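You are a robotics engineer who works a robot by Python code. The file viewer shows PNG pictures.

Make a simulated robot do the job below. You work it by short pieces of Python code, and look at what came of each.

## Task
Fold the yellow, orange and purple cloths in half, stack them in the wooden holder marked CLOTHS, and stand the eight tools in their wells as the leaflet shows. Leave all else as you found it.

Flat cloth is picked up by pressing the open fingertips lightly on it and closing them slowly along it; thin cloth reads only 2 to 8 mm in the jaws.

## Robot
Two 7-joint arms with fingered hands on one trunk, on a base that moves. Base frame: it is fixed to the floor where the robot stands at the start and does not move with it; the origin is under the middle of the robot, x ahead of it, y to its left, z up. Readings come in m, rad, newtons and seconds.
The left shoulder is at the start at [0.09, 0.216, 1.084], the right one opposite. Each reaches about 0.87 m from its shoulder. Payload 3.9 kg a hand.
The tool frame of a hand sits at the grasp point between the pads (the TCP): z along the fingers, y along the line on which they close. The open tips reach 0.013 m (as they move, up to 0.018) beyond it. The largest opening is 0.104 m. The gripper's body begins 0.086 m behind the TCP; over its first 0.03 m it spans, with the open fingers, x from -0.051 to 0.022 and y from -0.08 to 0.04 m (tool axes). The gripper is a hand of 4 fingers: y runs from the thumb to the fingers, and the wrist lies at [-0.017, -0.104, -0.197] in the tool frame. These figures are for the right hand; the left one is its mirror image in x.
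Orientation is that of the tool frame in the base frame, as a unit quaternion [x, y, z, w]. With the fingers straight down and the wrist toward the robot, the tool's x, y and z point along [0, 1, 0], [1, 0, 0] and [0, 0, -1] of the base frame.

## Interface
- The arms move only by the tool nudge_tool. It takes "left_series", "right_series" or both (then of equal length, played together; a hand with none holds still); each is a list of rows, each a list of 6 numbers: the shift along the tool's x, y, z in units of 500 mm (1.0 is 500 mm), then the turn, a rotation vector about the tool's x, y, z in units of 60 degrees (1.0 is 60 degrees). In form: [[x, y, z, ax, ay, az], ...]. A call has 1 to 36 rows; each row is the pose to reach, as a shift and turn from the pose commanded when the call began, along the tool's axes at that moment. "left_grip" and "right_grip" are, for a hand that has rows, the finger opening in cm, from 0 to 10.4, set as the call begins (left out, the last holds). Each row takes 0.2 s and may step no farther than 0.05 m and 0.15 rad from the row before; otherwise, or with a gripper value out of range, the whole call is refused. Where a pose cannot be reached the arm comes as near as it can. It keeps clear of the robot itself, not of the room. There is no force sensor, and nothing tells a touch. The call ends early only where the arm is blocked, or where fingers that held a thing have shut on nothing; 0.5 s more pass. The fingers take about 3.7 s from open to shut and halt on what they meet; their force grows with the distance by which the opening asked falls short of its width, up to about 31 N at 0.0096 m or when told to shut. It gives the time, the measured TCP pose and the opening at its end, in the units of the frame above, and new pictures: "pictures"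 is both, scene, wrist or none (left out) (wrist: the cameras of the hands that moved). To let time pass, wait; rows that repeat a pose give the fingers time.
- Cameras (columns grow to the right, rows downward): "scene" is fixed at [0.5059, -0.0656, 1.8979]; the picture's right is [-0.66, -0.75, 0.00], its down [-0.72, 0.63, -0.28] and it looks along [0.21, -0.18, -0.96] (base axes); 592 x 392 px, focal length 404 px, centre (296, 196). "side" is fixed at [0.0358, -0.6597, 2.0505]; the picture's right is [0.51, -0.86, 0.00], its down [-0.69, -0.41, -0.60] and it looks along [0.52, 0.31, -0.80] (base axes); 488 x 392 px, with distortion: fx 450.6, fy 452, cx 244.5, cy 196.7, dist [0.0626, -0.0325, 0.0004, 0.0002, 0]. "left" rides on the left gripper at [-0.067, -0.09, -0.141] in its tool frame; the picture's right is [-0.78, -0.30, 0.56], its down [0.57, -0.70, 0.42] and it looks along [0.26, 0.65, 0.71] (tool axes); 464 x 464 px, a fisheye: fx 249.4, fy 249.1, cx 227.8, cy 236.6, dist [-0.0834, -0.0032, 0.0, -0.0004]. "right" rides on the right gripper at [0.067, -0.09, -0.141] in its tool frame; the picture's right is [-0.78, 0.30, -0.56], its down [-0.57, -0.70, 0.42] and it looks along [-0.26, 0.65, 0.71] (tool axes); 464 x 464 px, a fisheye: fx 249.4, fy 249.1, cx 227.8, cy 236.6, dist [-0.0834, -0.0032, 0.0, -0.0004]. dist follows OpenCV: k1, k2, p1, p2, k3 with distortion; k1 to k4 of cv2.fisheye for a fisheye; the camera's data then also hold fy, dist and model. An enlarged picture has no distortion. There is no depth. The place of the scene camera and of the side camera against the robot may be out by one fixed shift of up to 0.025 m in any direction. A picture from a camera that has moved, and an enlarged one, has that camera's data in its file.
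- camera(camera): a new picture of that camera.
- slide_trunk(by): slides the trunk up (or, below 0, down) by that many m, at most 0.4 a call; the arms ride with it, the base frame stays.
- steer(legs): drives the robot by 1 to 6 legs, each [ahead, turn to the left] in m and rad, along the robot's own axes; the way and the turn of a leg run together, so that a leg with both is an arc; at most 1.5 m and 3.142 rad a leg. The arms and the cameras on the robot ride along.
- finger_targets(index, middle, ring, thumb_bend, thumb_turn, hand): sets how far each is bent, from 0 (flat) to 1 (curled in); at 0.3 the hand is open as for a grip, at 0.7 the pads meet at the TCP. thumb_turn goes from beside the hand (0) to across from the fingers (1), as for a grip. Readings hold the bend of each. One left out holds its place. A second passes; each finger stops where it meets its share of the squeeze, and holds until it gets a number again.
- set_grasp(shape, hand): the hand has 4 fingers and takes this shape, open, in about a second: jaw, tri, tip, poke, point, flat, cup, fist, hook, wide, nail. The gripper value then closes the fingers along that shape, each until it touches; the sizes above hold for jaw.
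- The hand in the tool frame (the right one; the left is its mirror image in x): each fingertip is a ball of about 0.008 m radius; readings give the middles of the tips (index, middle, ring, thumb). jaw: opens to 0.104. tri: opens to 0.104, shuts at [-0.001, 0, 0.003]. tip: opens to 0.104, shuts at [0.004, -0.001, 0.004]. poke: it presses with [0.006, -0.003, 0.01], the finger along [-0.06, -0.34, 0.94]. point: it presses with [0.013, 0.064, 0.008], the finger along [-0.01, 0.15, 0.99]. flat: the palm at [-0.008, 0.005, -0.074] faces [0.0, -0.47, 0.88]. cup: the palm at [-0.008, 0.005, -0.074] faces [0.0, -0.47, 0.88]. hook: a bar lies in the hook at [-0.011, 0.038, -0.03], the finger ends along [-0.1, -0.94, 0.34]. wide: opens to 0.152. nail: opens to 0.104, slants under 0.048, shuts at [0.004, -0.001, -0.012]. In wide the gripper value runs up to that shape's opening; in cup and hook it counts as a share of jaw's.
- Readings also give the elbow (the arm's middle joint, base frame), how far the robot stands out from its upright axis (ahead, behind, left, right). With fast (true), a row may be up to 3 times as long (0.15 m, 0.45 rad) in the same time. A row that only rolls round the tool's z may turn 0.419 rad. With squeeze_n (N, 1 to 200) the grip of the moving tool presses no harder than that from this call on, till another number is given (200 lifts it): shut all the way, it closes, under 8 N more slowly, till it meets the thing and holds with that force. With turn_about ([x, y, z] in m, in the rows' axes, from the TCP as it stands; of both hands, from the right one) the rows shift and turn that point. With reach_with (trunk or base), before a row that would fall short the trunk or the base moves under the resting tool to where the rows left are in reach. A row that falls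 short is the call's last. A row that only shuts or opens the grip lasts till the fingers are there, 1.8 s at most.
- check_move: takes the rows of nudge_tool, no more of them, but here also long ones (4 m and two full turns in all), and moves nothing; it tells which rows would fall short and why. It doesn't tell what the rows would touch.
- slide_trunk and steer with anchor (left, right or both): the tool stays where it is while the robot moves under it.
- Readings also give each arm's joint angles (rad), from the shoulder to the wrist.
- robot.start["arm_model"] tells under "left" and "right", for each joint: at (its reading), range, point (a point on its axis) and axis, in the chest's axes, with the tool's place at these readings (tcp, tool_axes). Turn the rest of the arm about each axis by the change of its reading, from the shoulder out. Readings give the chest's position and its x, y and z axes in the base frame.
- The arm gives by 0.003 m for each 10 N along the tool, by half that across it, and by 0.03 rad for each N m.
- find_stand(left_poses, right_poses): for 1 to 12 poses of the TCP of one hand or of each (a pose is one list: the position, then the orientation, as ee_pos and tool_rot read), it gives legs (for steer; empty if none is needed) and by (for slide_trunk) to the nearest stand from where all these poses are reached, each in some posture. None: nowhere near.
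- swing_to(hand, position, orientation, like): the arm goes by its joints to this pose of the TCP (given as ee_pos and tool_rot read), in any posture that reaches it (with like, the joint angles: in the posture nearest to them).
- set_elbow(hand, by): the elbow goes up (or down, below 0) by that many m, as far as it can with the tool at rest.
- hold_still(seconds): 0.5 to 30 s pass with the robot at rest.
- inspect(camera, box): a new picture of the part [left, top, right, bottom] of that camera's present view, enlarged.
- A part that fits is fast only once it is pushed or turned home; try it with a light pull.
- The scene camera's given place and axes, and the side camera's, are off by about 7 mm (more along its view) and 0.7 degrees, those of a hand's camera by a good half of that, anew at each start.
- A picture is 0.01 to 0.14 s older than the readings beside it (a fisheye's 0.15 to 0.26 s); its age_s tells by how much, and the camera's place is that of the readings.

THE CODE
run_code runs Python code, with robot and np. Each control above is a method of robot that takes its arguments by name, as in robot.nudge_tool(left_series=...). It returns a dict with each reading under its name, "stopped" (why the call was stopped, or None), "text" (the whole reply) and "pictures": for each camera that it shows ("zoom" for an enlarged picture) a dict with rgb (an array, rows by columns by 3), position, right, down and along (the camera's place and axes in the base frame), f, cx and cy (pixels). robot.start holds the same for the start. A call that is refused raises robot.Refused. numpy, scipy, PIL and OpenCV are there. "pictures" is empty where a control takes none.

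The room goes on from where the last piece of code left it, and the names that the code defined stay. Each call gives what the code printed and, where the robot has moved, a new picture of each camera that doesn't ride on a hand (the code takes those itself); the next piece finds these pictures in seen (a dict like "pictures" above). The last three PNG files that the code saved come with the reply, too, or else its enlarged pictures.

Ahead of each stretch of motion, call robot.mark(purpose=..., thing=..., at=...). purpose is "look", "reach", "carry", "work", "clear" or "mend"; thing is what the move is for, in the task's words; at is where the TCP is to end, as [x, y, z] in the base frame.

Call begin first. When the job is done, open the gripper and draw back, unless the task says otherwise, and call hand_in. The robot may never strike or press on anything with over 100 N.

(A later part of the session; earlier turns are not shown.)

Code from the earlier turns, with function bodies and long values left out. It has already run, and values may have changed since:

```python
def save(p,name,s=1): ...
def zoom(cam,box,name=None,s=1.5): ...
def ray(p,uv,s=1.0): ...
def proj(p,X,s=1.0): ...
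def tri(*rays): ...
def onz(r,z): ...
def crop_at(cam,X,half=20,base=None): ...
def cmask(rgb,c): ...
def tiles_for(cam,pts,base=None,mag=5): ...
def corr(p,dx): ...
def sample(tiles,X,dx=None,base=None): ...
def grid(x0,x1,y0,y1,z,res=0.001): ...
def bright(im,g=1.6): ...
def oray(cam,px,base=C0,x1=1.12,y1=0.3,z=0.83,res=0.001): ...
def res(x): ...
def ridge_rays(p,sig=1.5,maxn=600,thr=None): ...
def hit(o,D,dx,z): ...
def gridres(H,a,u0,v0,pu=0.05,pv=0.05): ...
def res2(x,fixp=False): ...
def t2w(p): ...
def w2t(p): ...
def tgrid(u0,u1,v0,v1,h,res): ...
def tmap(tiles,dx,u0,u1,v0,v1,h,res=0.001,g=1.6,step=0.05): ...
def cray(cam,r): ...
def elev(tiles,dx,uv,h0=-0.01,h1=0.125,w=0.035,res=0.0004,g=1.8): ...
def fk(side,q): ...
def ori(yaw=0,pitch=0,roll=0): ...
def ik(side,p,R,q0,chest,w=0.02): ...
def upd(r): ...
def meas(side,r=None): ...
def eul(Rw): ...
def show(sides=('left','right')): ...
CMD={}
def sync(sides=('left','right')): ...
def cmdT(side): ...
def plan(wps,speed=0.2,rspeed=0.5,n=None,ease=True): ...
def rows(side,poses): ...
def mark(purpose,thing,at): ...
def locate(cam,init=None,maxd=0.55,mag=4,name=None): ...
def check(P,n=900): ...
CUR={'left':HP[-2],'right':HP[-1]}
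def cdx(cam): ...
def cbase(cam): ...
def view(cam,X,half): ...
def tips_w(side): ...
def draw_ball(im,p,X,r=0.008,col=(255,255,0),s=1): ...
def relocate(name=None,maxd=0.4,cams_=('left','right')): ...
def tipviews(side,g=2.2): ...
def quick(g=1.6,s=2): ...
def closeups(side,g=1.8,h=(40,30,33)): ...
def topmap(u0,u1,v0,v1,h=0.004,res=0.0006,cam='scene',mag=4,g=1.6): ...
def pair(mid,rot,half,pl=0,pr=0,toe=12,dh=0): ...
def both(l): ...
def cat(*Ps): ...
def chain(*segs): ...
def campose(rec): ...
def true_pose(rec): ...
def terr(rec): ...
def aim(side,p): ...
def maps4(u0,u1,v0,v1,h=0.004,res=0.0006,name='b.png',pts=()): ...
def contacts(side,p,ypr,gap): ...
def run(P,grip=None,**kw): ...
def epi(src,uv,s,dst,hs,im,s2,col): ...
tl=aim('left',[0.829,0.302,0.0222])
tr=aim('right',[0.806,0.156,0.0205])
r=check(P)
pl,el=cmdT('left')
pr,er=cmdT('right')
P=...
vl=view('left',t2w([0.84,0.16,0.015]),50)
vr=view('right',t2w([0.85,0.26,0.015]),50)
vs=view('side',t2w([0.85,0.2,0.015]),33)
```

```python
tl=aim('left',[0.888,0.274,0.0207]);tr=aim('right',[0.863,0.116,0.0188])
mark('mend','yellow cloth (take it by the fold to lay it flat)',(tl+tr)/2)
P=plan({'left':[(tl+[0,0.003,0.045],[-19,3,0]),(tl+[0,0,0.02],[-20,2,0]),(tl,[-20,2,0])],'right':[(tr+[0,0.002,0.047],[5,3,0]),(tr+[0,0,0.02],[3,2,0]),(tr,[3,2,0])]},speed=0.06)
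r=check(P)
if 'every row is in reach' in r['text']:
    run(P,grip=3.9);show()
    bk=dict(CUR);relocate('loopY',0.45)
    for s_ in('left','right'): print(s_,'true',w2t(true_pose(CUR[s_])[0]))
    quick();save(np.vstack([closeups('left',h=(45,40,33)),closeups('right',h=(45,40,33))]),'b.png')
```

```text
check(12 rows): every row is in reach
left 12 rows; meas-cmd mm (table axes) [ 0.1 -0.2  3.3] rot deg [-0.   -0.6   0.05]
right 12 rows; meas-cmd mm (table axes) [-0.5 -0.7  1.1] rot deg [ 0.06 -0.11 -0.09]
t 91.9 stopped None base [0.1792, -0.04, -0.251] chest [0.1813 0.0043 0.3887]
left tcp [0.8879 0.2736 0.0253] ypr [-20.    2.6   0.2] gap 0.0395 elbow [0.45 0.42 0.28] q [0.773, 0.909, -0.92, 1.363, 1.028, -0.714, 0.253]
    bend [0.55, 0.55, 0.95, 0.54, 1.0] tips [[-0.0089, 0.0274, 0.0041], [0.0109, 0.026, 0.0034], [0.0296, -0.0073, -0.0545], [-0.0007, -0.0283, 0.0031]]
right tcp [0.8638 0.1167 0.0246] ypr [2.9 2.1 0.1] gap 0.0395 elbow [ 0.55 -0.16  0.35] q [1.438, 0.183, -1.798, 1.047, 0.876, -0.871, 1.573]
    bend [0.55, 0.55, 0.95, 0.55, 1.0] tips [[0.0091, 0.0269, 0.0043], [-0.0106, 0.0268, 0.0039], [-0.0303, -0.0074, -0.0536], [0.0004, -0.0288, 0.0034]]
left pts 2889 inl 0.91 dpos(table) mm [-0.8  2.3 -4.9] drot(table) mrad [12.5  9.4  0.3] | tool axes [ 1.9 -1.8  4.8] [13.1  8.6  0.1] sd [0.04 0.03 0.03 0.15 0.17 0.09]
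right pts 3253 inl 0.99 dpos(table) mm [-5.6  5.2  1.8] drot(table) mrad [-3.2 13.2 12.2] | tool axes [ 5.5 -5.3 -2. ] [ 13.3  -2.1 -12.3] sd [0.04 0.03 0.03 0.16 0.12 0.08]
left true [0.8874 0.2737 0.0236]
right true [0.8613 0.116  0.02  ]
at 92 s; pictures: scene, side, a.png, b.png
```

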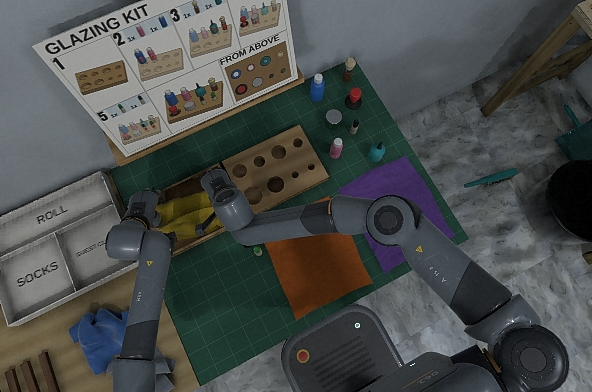

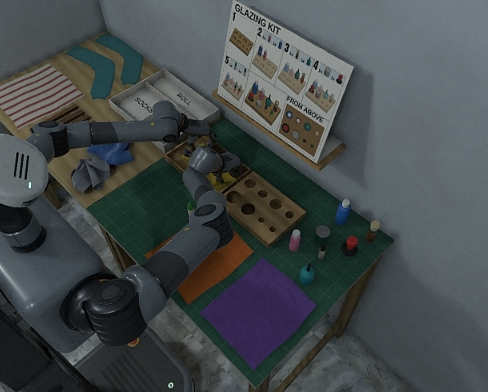

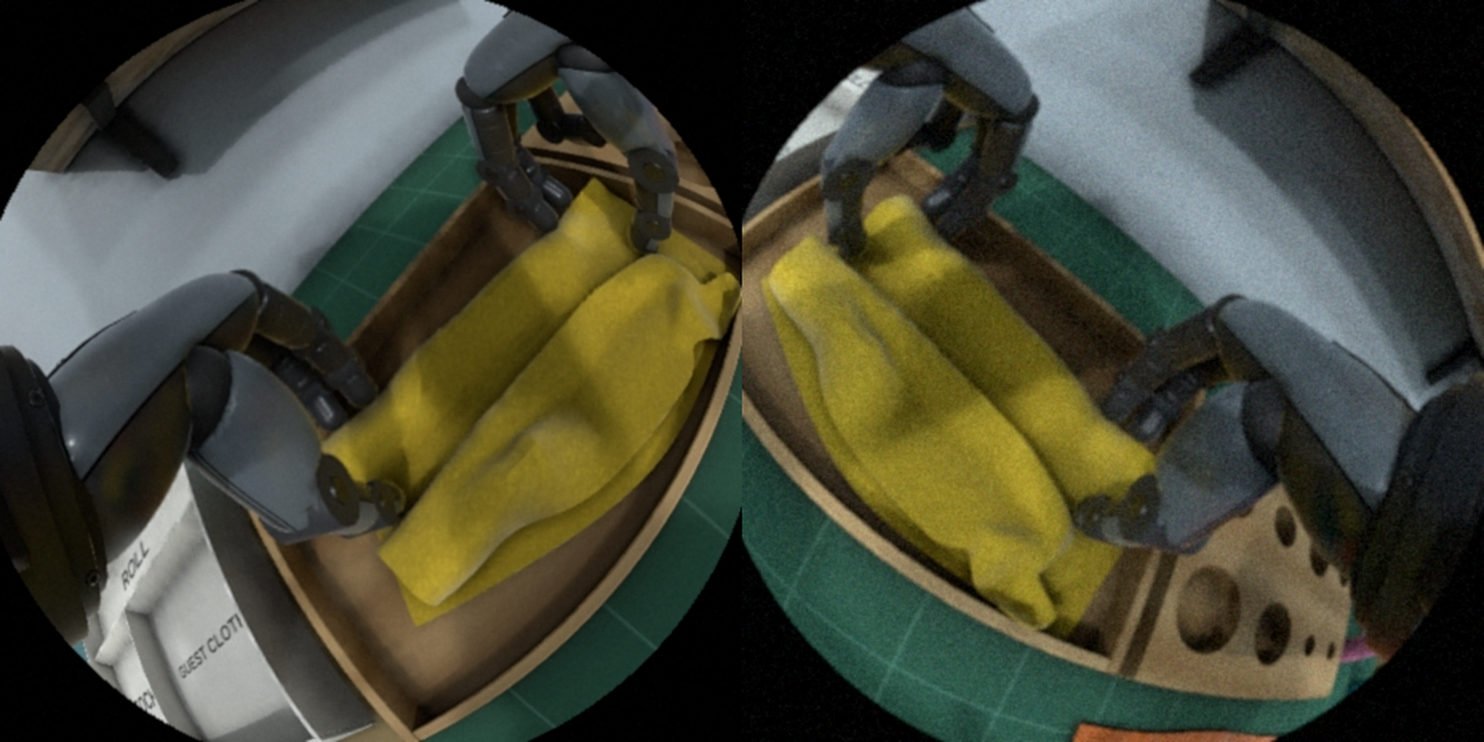

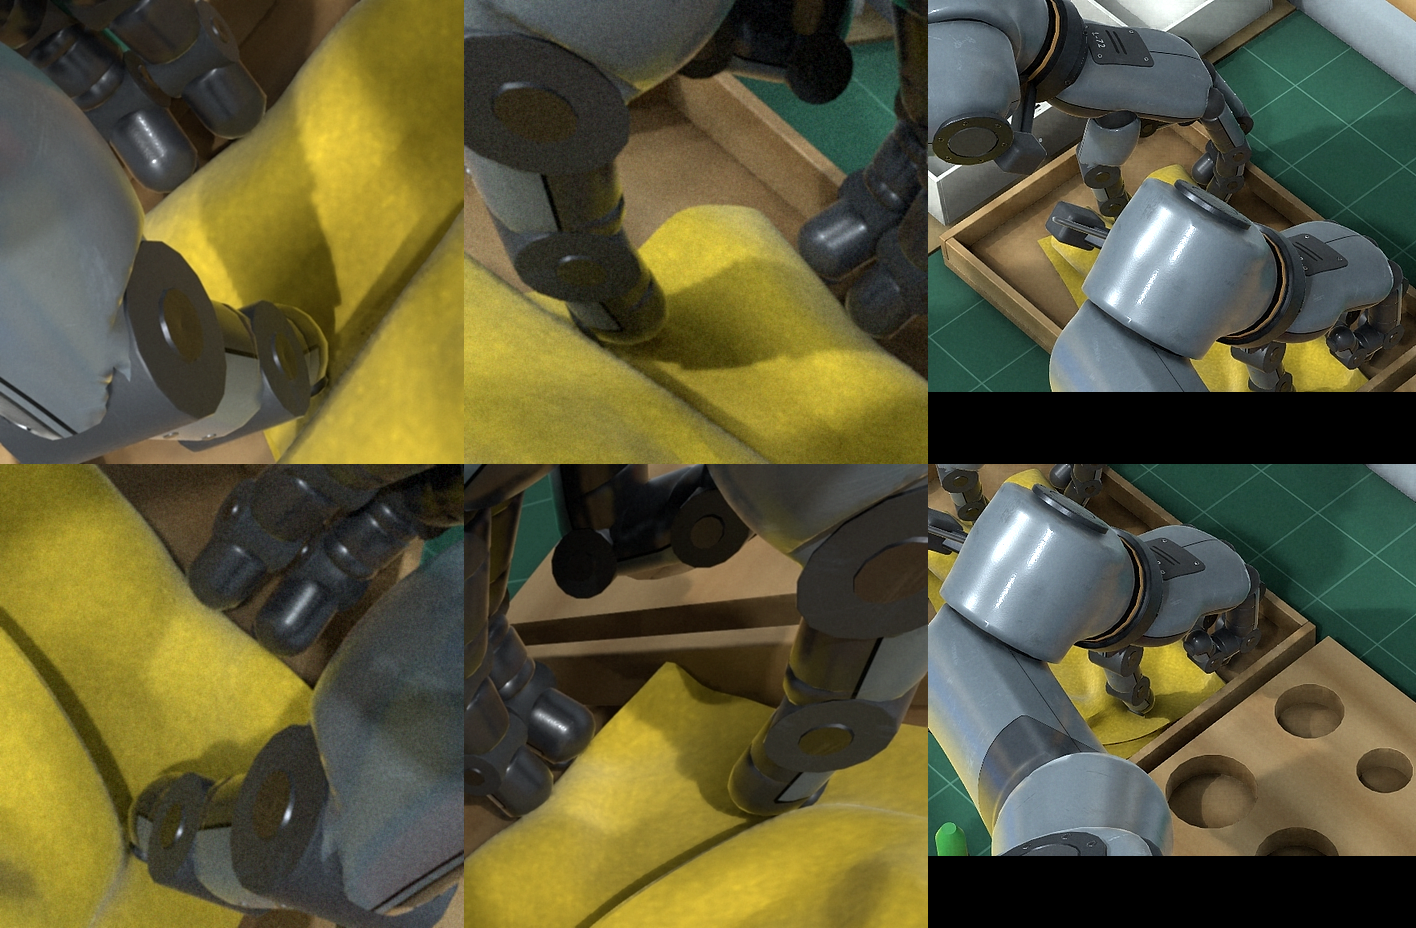

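```python
mark('mend','yellow cloth (pinch the fold)',(tl+tr)/2)
pl,el=cmdT('left');pr,er=cmdT('right')
P=plan({'left':[(pl+[-0.002,0,0.0007],el)],'right':[(pr,er)]},n=1)
P={k:v*8 for k,v in P.items()}
run(P,grip=0);show()
c1=np.vstack([closeups('left',h=(45,40,33)),closeups('right',h=(45,40,33))]);save(c1,'b.png');quick()
```

```text
left 8 rows; meas-cmd mm (table axes) [0.2 0.2 2.4] rot deg [-0.06 -0.03  0.05]
right 8 rows; meas-cmd mm (table axes) [-0.3 -0.4  2.3] rot deg [-0.01 -0.2  -0.09]
t 94.0 stopped None base [0.1792, -0.04, -0.251] chest [0.1815 0.0041 0.3888]
left tcp [0.886  0.2739 0.0251] ypr [-20.   2.  -0.] gap 0.0 elbow [0.45 0.42 0.28] q [0.771, 0.915, -0.92, 1.368, 1.035, -0.723, 0.253]
    bend [0.67, 0.7, 0.95, 0.7, 1.0] tips [[-0.0069, 0.0072, 0.0051], [0.0113, 0.0028, 0.0064], [0.0296, -0.0073, -0.0545], [0.0008, -0.0127, 0.0038]]
right tcp [0.8639 0.117  0.0258] ypr [ 2.9  2.2 -0. ] gap 0.0 elbow [ 0.55 -0.16  0.35] q [1.44, 0.183, -1.798, 1.049, 0.876, -0.873, 1.573]
    bend [0.68, 0.7, 0.95, 0.7, 1.0] tips [[0.0063, 0.0051, 0.0049], [-0.0105, 0.0059, 0.005], [-0.0303, -0.0074, -0.0536], [0.0006, -0.0134, 0.0044]]
at 94 s; pictures: scene, side, b.png, a.png
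```

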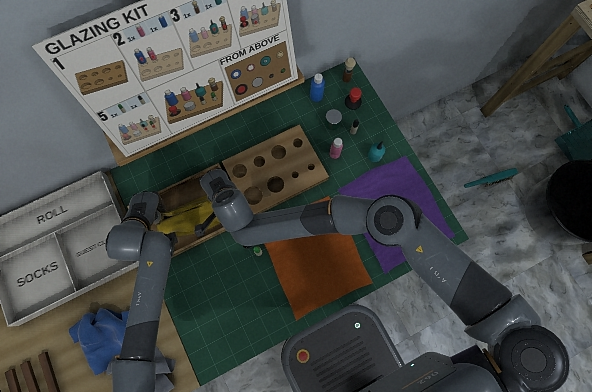

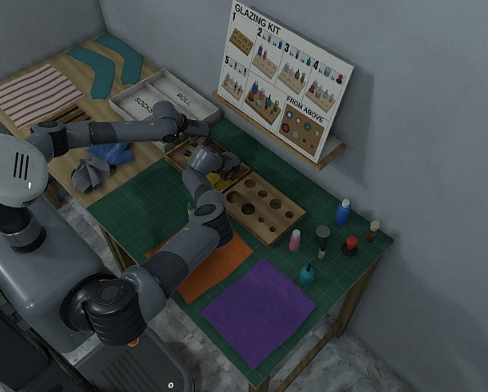

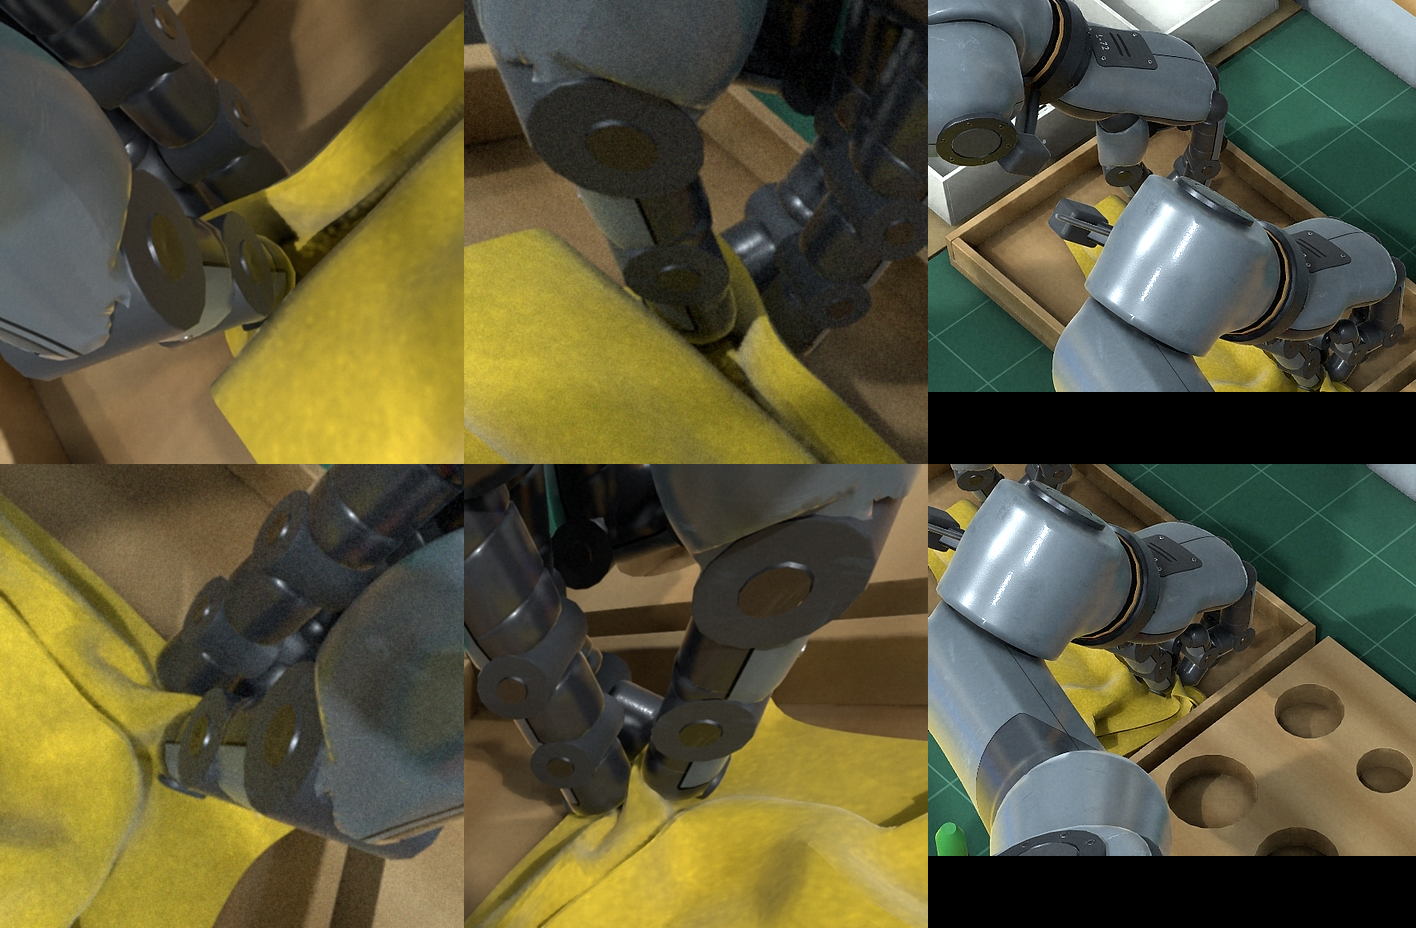

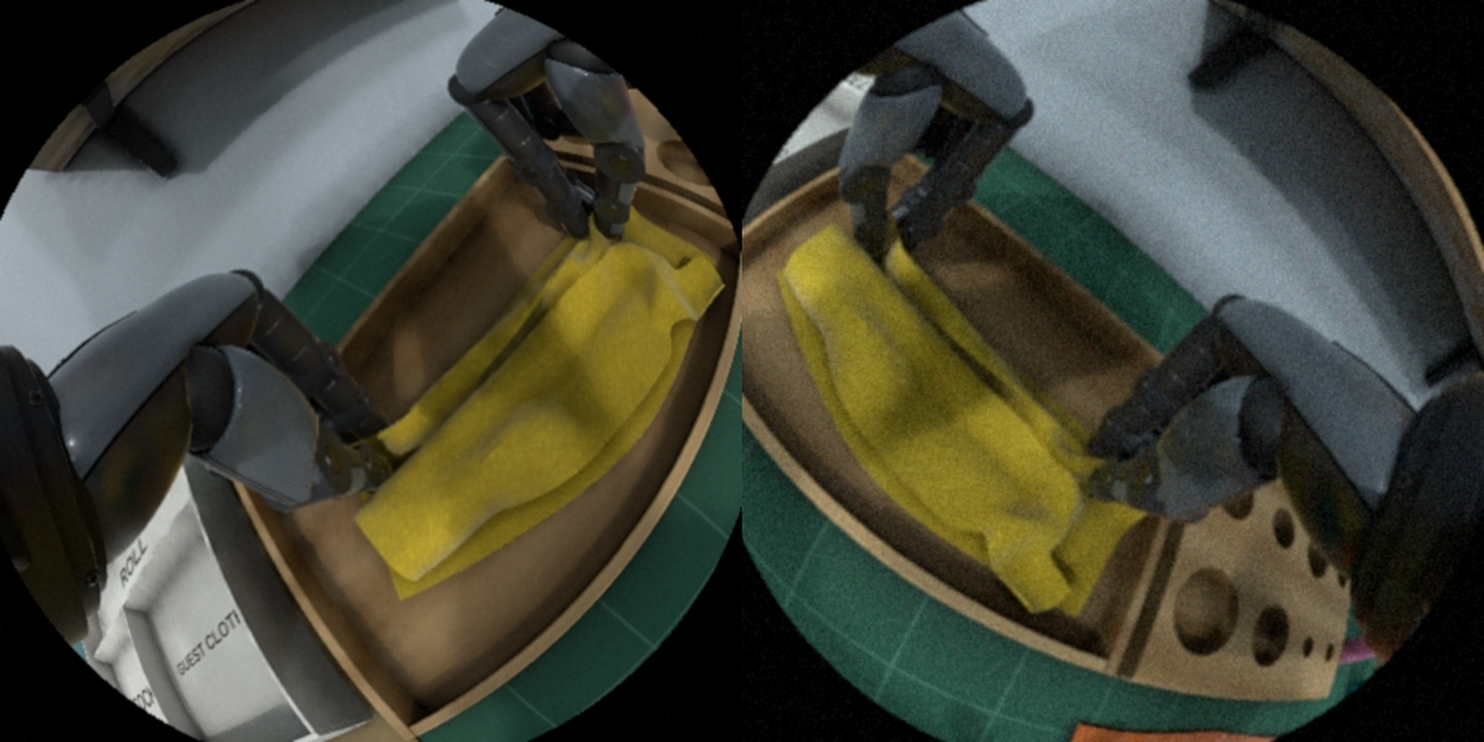

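```python
mark('mend','yellow cloth (lift by the fold)',[0.785,0.215,0.165])
P=plan({'left':[([0.872,0.280,0.07],[-18,3,0]),([0.83,0.291,0.13],[-14,3,0]),([0.785,0.296,0.165],[-12,3,0])],
        'right':[([0.855,0.122,0.07],[6,3,0]),([0.825,0.131,0.13],[10,3,0]),([0.786,0.136,0.167],[12,3,0])]},speed=0.08)
r=check(P)
if 'every row is in reach' in r['text']:
    run(P);show();relocate('hangY3',0.55);quick()
    vl=view('left',t2w([0.785,0.16,0.07]),55);vr=view('right',t2w([0.785,0.27,0.07]),55);vs=view('side',t2w([0.785,0.17,0.07]),33)
    save(np.hstack([np.pad(bright(v['rgb']),((0,464-v['rgb'].shape[0]),(0,0),(0,0))) for v in(vl,vr,vs)]),'b.png')
    vc=view('scene',t2w([0.785,0.215,0.1]),40);save(bright(vc['rgb']),'c.png',2)
```

```text
check(15 rows): every row is in reach
left 15 rows; meas-cmd mm (table axes) [ 0.3 -0.4 -0.1] rot deg [ 0.04  0.   -0.05]
right 15 rows; meas-cmd mm (table axes) [0.2 0.7 0.5] rot deg [ 0.03 -0.16 -0.31]
t 97.9 stopped None base [0.1792, -0.04, -0.251] chest [0.1827 0.0045 0.3879]
left tcp [0.7853 0.2956 0.1649] ypr [-12.   3.   0.] gap 0.0 elbow [0.36 0.5  0.36] q [0.602, 1.403, -0.703, 2.03, 1.016, -0.908, 0.67]
    bend [0.7, 0.71, 1.0, 0.7, 1.0] tips [[-0.0064, 0.0052, 0.0049], [0.011, 0.0023, 0.0055], [0.0299, -0.0037, -0.0646], [0.002, -0.0113, 0.004]]
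right tcp [0.7862 0.1367 0.1675] ypr [11.7  3.2 -0. ] gap 0.0 elbow [ 0.56 -0.22  0.44] q [1.681, 0.485, -1.676, 1.646, 0.939, -1.066, 1.59]
    bend [0.69, 0.71, 1.0, 0.7, 1.0] tips [[0.0068, 0.0041, 0.004], [-0.0115, 0.0039, 0.004], [-0.0298, -0.0044, -0.064], [-0.0022, -0.0083, 0.0033]]
left pts 3636 inl 0.97 dpos(table) mm [ 0.   1.9 -4.3] drot(table) mrad [10.4  9.   2.5] | tool axes [ 1.9 -0.6  4.3] [11.   8.4 -2.1] sd [0.04 0.03 0.04 0.1  0.11 0.06]
right pts 4001 inl 0.98 dpos(table) mm [-4.1  3.3  1.6] drot(table) mrad [-7.  12.3 11.2] | tool axes [ 4.  -3.2 -1.8] [ 13.5  -3.7 -11.5] sd [0.04 0.04 0.04 0.11 0.12 0.04]
at 98 s; pictures: scene, side, a.png, b.png, c.png
```

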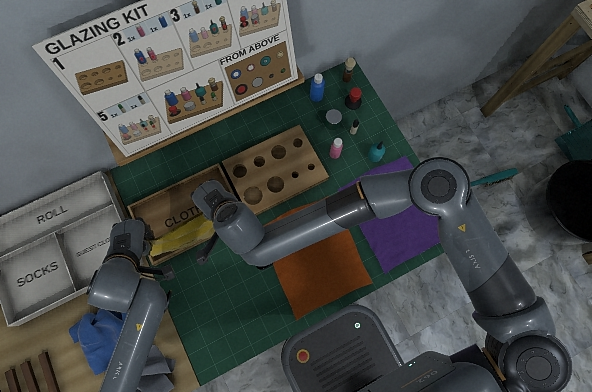

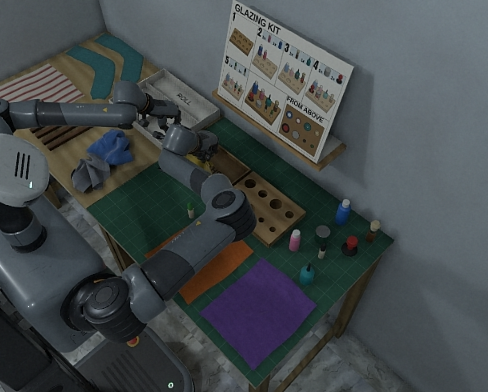

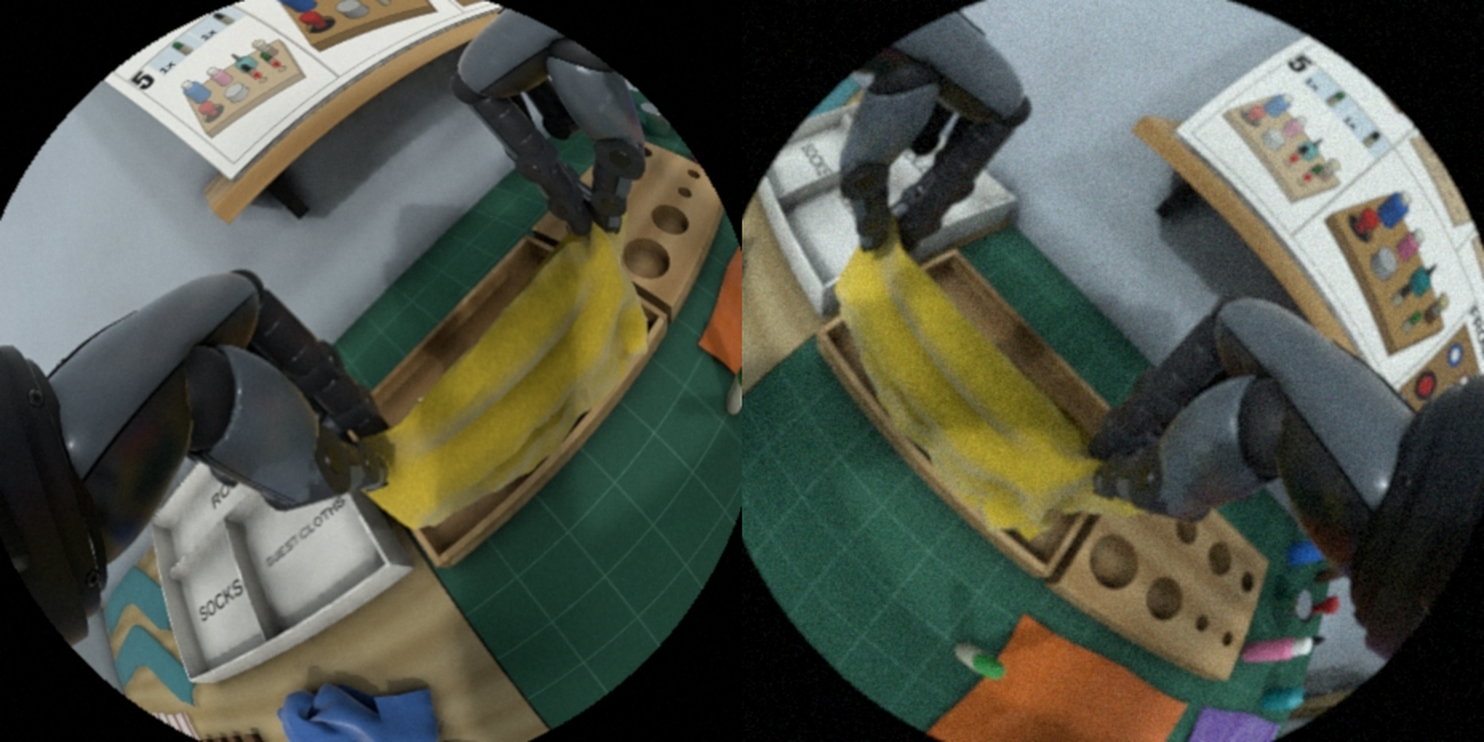

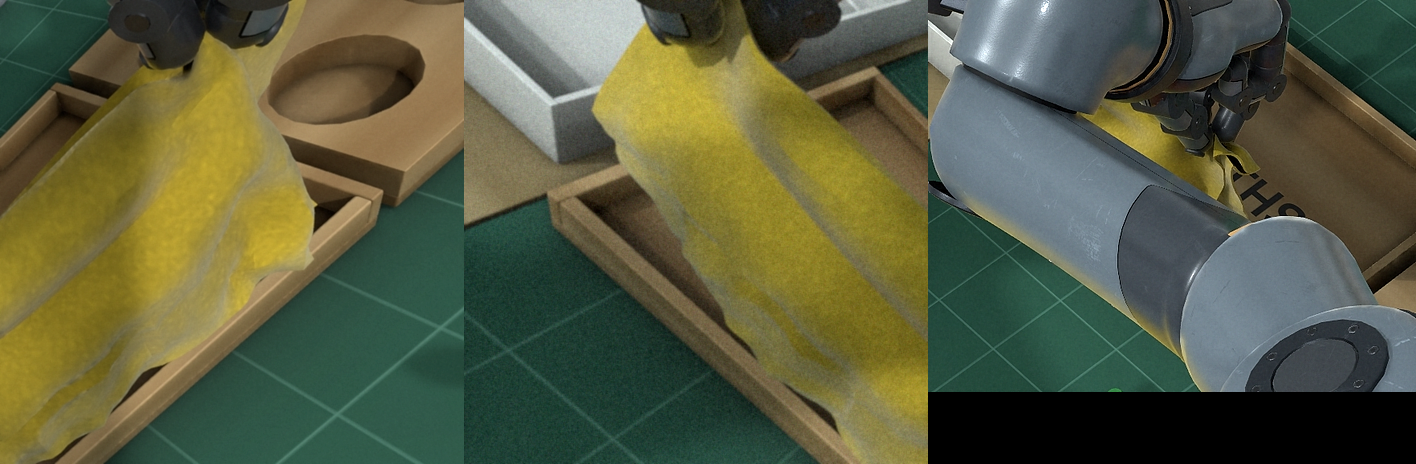

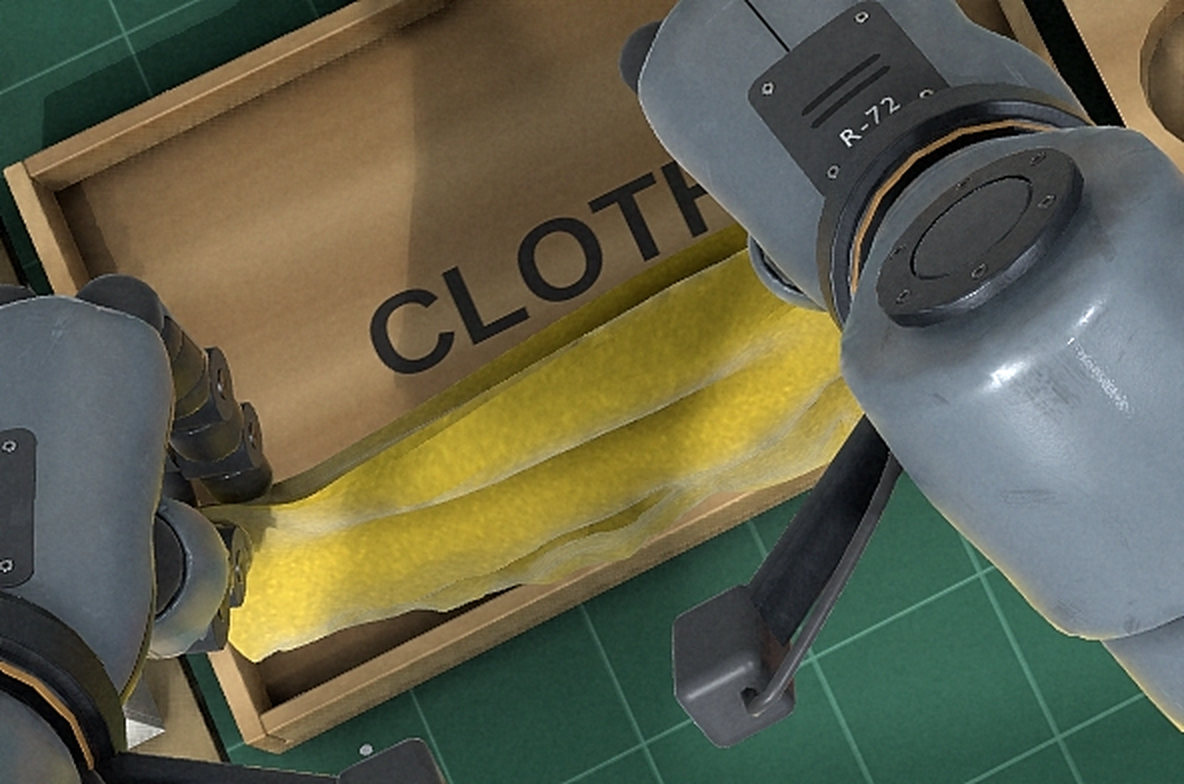

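```python
mark('mend','yellow cloth (lay it flat in the holder)',[0.9,0.216,0.034])
P=plan({'left':[([0.795,0.296,0.145],[-12,3,0]),([0.852,0.296,0.087],[-12,2,0]),([0.900,0.296,0.036],[-12,-2,0])],
        'right':[([0.796,0.136,0.148],[12,3,0]),([0.853,0.136,0.09],[12,2,0]),([0.902,0.136,0.039],[12,0,0])]},speed=0.07)
r=check(P)
if 'every row is in reach' in r['text']:
    run(P);show();relocate('layY3',0.45);quick();maps4(0.72,0.98,0.04,0.40,h=0.012)
```

```text
check(16 rows): every row is in reach
left 16 rows; meas-cmd mm (table axes) [ 0.5  0.2 -0.7] rot deg [ 0.11 -0.08  0.11]
right 16 rows; meas-cmd mm (table axes) [-0.8  0.3 -1. ] rot deg [-0.04  0.16  0.02]
t 102.0 stopped None base [0.1792, -0.04, -0.251] chest [0.1825 0.0045 0.3884]
left tcp [0.9005 0.2962 0.0353] ypr [-11.9  -1.9   0.1] gap 0.0 elbow [0.47 0.41 0.29] q [0.838, 0.88, -0.922, 1.271, 1.014, -0.831, 0.353]
    bend [0.7, 0.71, 1.0, 0.7, 1.0] tips [[-0.0065, 0.0046, 0.0037], [0.011, 0.0023, 0.0055], [0.0299, -0.0037, -0.0646], [0.002, -0.0113, 0.004]]
right tcp [0.9012 0.1363 0.038 ] ypr [12.  -0.2 -0. ] gap 0.0 elbow [ 0.54 -0.11  0.33] q [1.44, -0.019, -1.731, 0.62, 1.178, -0.733, 1.058]
    bend [0.69, 0.71, 1.0, 0.7, 1.0] tips [[0.0068, 0.0041, 0.004], [-0.0115, 0.0039, 0.004], [-0.0298, -0.0044, -0.064], [-0.0022, -0.0083, 0.0033]]
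left pts 2746 inl 0.92 dpos(table) mm [-1.9  1.9 -4.1] drot(table) mrad [12.6  8.6  2.8] | tool axes [ 1.5 -2.1  4.2] [11.  10.4 -3.2] sd [0.07 0.03 0.04 0.09 0.25 0.08]
right pts 2655 inl 0.98 dpos(table) mm [-5.2  5.   1.2] drot(table) mrad [-5.  11.   8.7] | tool axes [ 6.  -4.  -1.2] [11.8 -2.7 -8.7] sd [0.05 0.04 0.03 0.17 0.19 0.08]
at 102 s; pictures: scene, side, a.png, b.png
```

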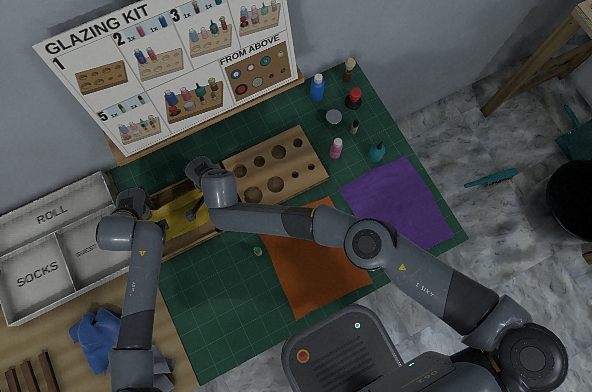

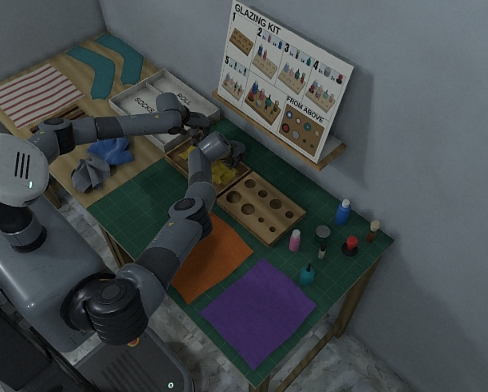

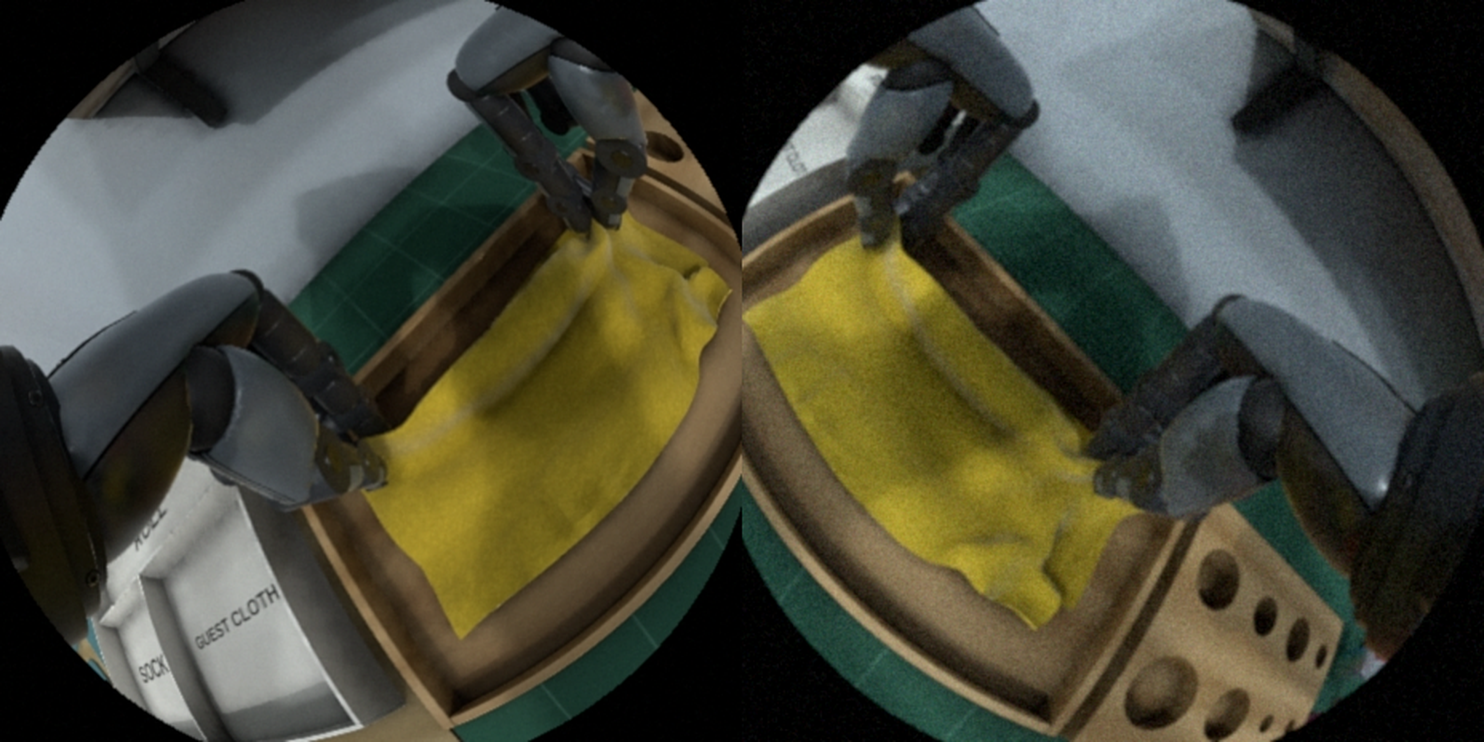

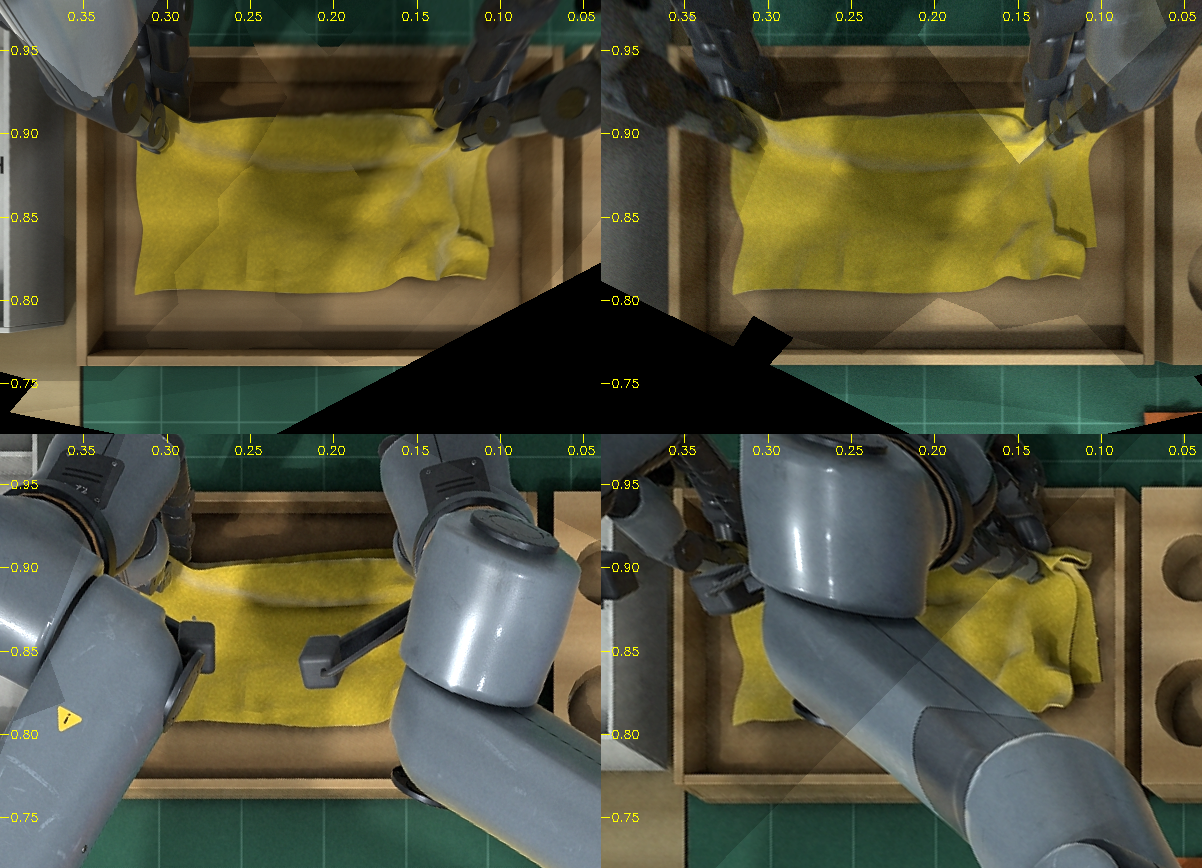

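```python
mark('carry','yellow cloth',[0.889,0.216,0.035])
P=plan({'left':[([0.888,0.296,0.034],[-12,2,0])],'right':[([0.890,0.136,0.037],[12,3,0])]},n=3)
run(P)
mark('clear','yellow cloth',[0.87,0.21,0.09])
P=cat({k:[CMD[k]]*4 for k in('left','right')},plan({'left':[([0.886,0.296,0.06],[-12,3,0]),([0.865,0.296,0.095],[-12,5,0])],'right':[([0.888,0.134,0.062],[12,3,0]),([0.865,0.12,0.098],[12,5,0])]},speed=0.08))
run(P,grip=2.8);show();relocate('clearY2',0.45);quick();maps4(0.72,0.98,0.04,0.40,h=0.012)
```

```text
left 3 rows; meas-cmd mm (table axes) [ 0.5  0.2 -0. ] rot deg [-0.03 -0.16  0.21]
right 3 rows; meas-cmd mm (table axes) [-0.3  0.3 -0.6] rot deg [-0.17 -0.04  0.09]
left 10 rows; meas-cmd mm (table axes) [-0.2  0.2  0.2] rot deg [0.   0.33 0.11]
right 10 rows; meas-cmd mm (table axes) [-0.8 -0.1  0.9] rot deg [-0.12  0.28  0.01]
t 106.8 stopped None base [0.1792, -0.04, -0.251] chest [0.1825 0.0045 0.3898]
left tcp [0.8648 0.2962 0.0952] ypr [-11.9   4.7  -0.1] gap 0.0244 elbow [0.42 0.46 0.31] q [0.709, 1.101, -0.838, 1.639, 0.911, -0.808, 0.543]
    bend [0.59, 0.59, 0.95, 0.61, 1.0] tips [[-0.0089, 0.0224, 0.0038], [0.0103, 0.0224, 0.0047], [0.03, -0.0072, -0.0545], [-0.0004, -0.0224, 0.0033]]
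right tcp [0.8642 0.1199 0.0989] ypr [12.   4.7 -0.1] gap 0.0283 elbow [ 0.56 -0.2   0.4 ] q [1.566, 0.349, -1.775, 1.279, 0.895, -0.834, 1.487]
    bend [0.59, 0.59, 0.95, 0.59, 1.0] tips [[0.0094, 0.022, 0.0035], [-0.01, 0.023, 0.0045], [-0.0305, -0.0068, -0.0537], [0.0003, -0.0234, 0.0031]]
left pts 3197 inl 0.99 dpos(table) mm [-0.5  2.1 -5. ] drot(table) mrad [11.7 10.1  1.7] | tool axes [ 2.  -1.4  4.9] [12.3  9.5 -1. ] sd [0.05 0.03 0.04 0.1  0.18 0.07]
right pts 3768 inl 0.99 dpos(table) mm [-4.3  4.   0.4] drot(table) mrad [-6.8 13.4 12. ] | tool axes [ 4.8 -3.3 -0.6] [ 14.5  -2.8 -12.3] sd [0.04 0.03 0.03 0.1  0.12 0.06]
at 107 s; pictures: scene, side, a.png, b.png
```

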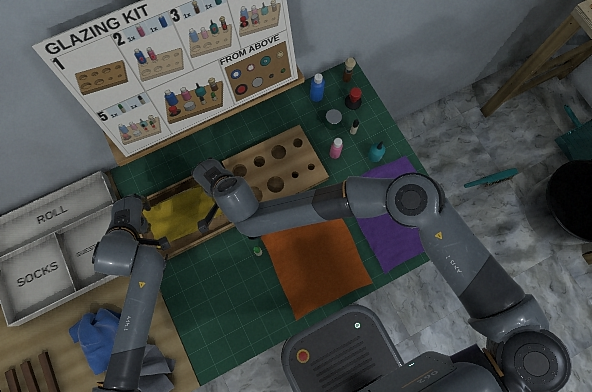

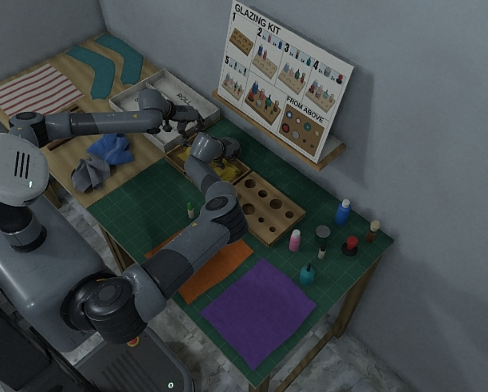

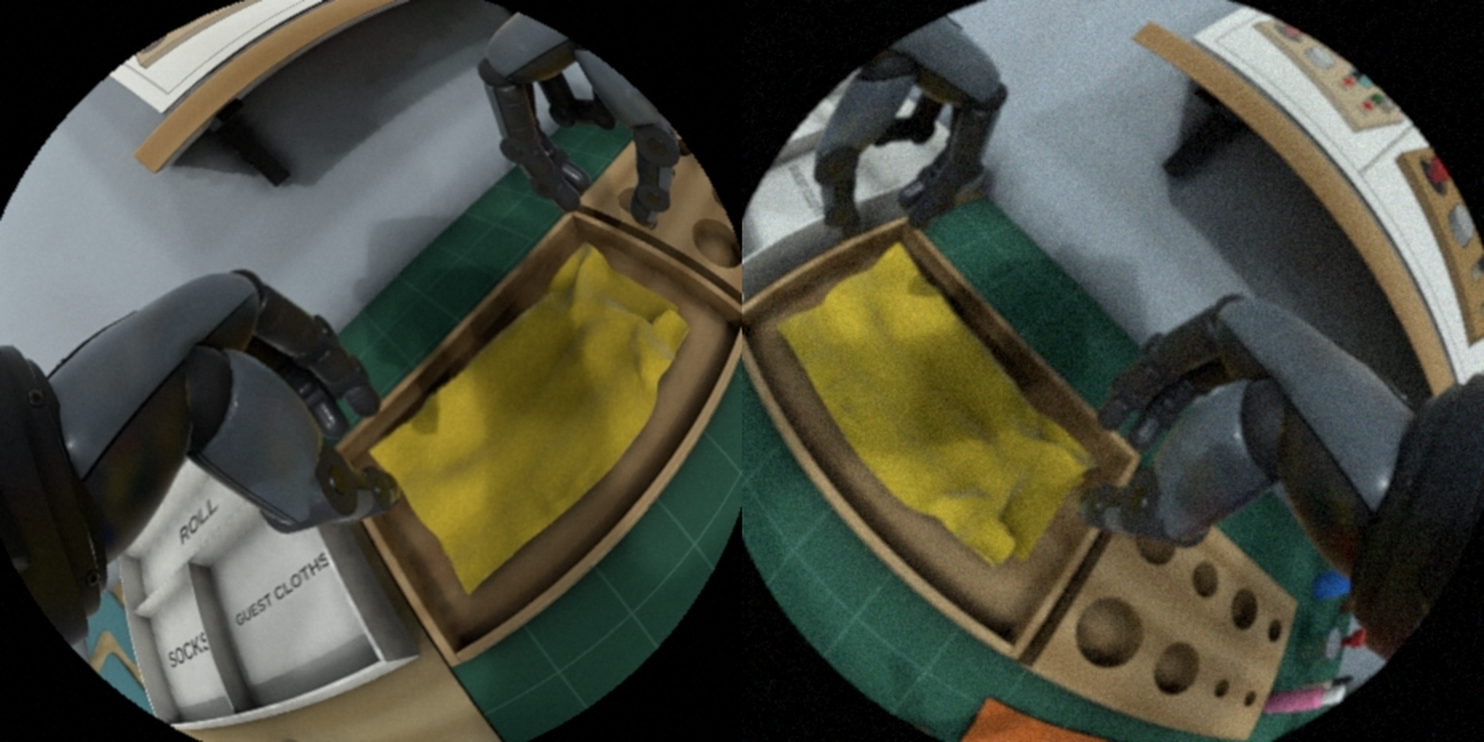

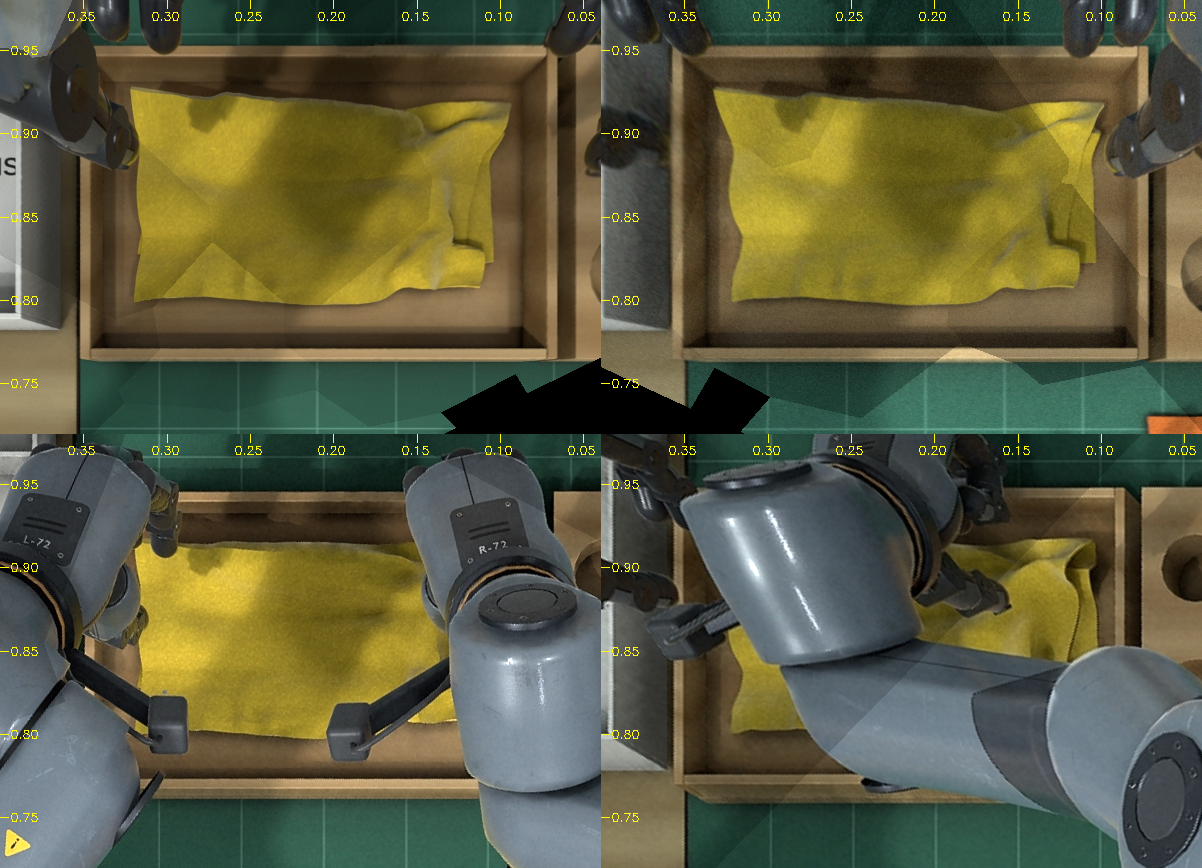

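```python
OL=np.array([0.606,0.049,0]);OR=np.array([0.598,-0.130,0])
mark('reach','orange cloth',(OL+OR)/2+[0,0,0.012])
P=plan({'left':[([0.76,0.20,0.125],[-12,3,0]),([0.64,0.075,0.12],[-13,1,0]),(OL+[0,0,0.09],[-14,1,0]),(OL+[0,0,0.045],[-14,1,0])],
        'right':[([0.755,0.02,0.125],[12,3,0]),([0.635,-0.105,0.11],[11,1,0]),(OR+[0,0,0.085],[10,1.3,0]),(OR+[0,0,0.045],[10,1.3,0])]},speed=0.17)
r=check(P)
if 'every row is in reach' in r['text']:
    run(P,grip=5.5);show();relocate('hoverO',0.5);quick()
    for s_ in('left','right'): print(s_,'true',w2t(true_pose(CUR[s_])[0]),np.round(eul(true_pose(CUR[s_])[1]),2))
    maps4(0.44,0.78,-0.2,0.14)
```

```text
check(16 rows): every row is in reach
left 16 rows; meas-cmd mm (table axes) [0.  0.  0.1] rot deg [0.16 0.08 0.11]
right 16 rows; meas-cmd mm (table axes) [-0.8  0.   1.6] rot deg [-0.24  0.2  -0.18]
t 111.5 stopped None base [0.1792, -0.04, -0.251] chest [0.1827 0.0043 0.3884]
left tcp [0.606  0.049  0.0451] ypr [-13.9   0.9   0.1] gap 0.053 elbow [0.4  0.42 0.22] q [0.522, 0.881, -1.225, 2.337, 0.126, -1.363, 1.279]
    bend [0.49, 0.49, 0.95, 0.5, 1.0] tips [[-0.0098, 0.0352, 0.0039], [0.0112, 0.0347, 0.004], [0.03, -0.0072, -0.0545], [0.0004, -0.036, 0.0033]]
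right tcp [ 0.5972 -0.13    0.0466] ypr [ 9.8  1.1 -0.2] gap 0.0533 elbow [ 0.25 -0.39  0.16] q [-0.108, 0.712, -0.675, 2.424, 0.012, -1.339, 0.773]
    bend [0.49, 0.49, 0.95, 0.5, 1.0] tips [[0.0101, 0.0343, 0.0043], [-0.0117, 0.0361, 0.004], [-0.0305, -0.0068, -0.0537], [-0.0002, -0.0359, 0.0025]]
left pts 4809 inl 0.93 dpos(table) mm [-1.2  0.3 -4.6] drot(table) mrad [14.6  5.5 -0.3] | tool axes [-0.1 -1.3  4.6] [ 8.9 12.8  0.5] sd [0.02 0.02 0.02 0.05 0.1  0.05]
right pts 4008 inl 0.99 dpos(table) mm [-3.4  2.9  6. ] drot(table) mrad [ 3.7 10.6  4.8] | tool axes [ 3.4 -2.8 -6.1] [ 9.8  5.6 -4.7] sd [0.03 0.02 0.01 0.09 0.12 0.05]
left true [0.6063 0.0474 0.0442] [-14.03   0.95   0.3 ]
right true [ 0.5974 -0.1322  0.0455] [ 9.56  1.14 -0.13]
at 112 s; pictures: scene, side, a.png, b.png
```

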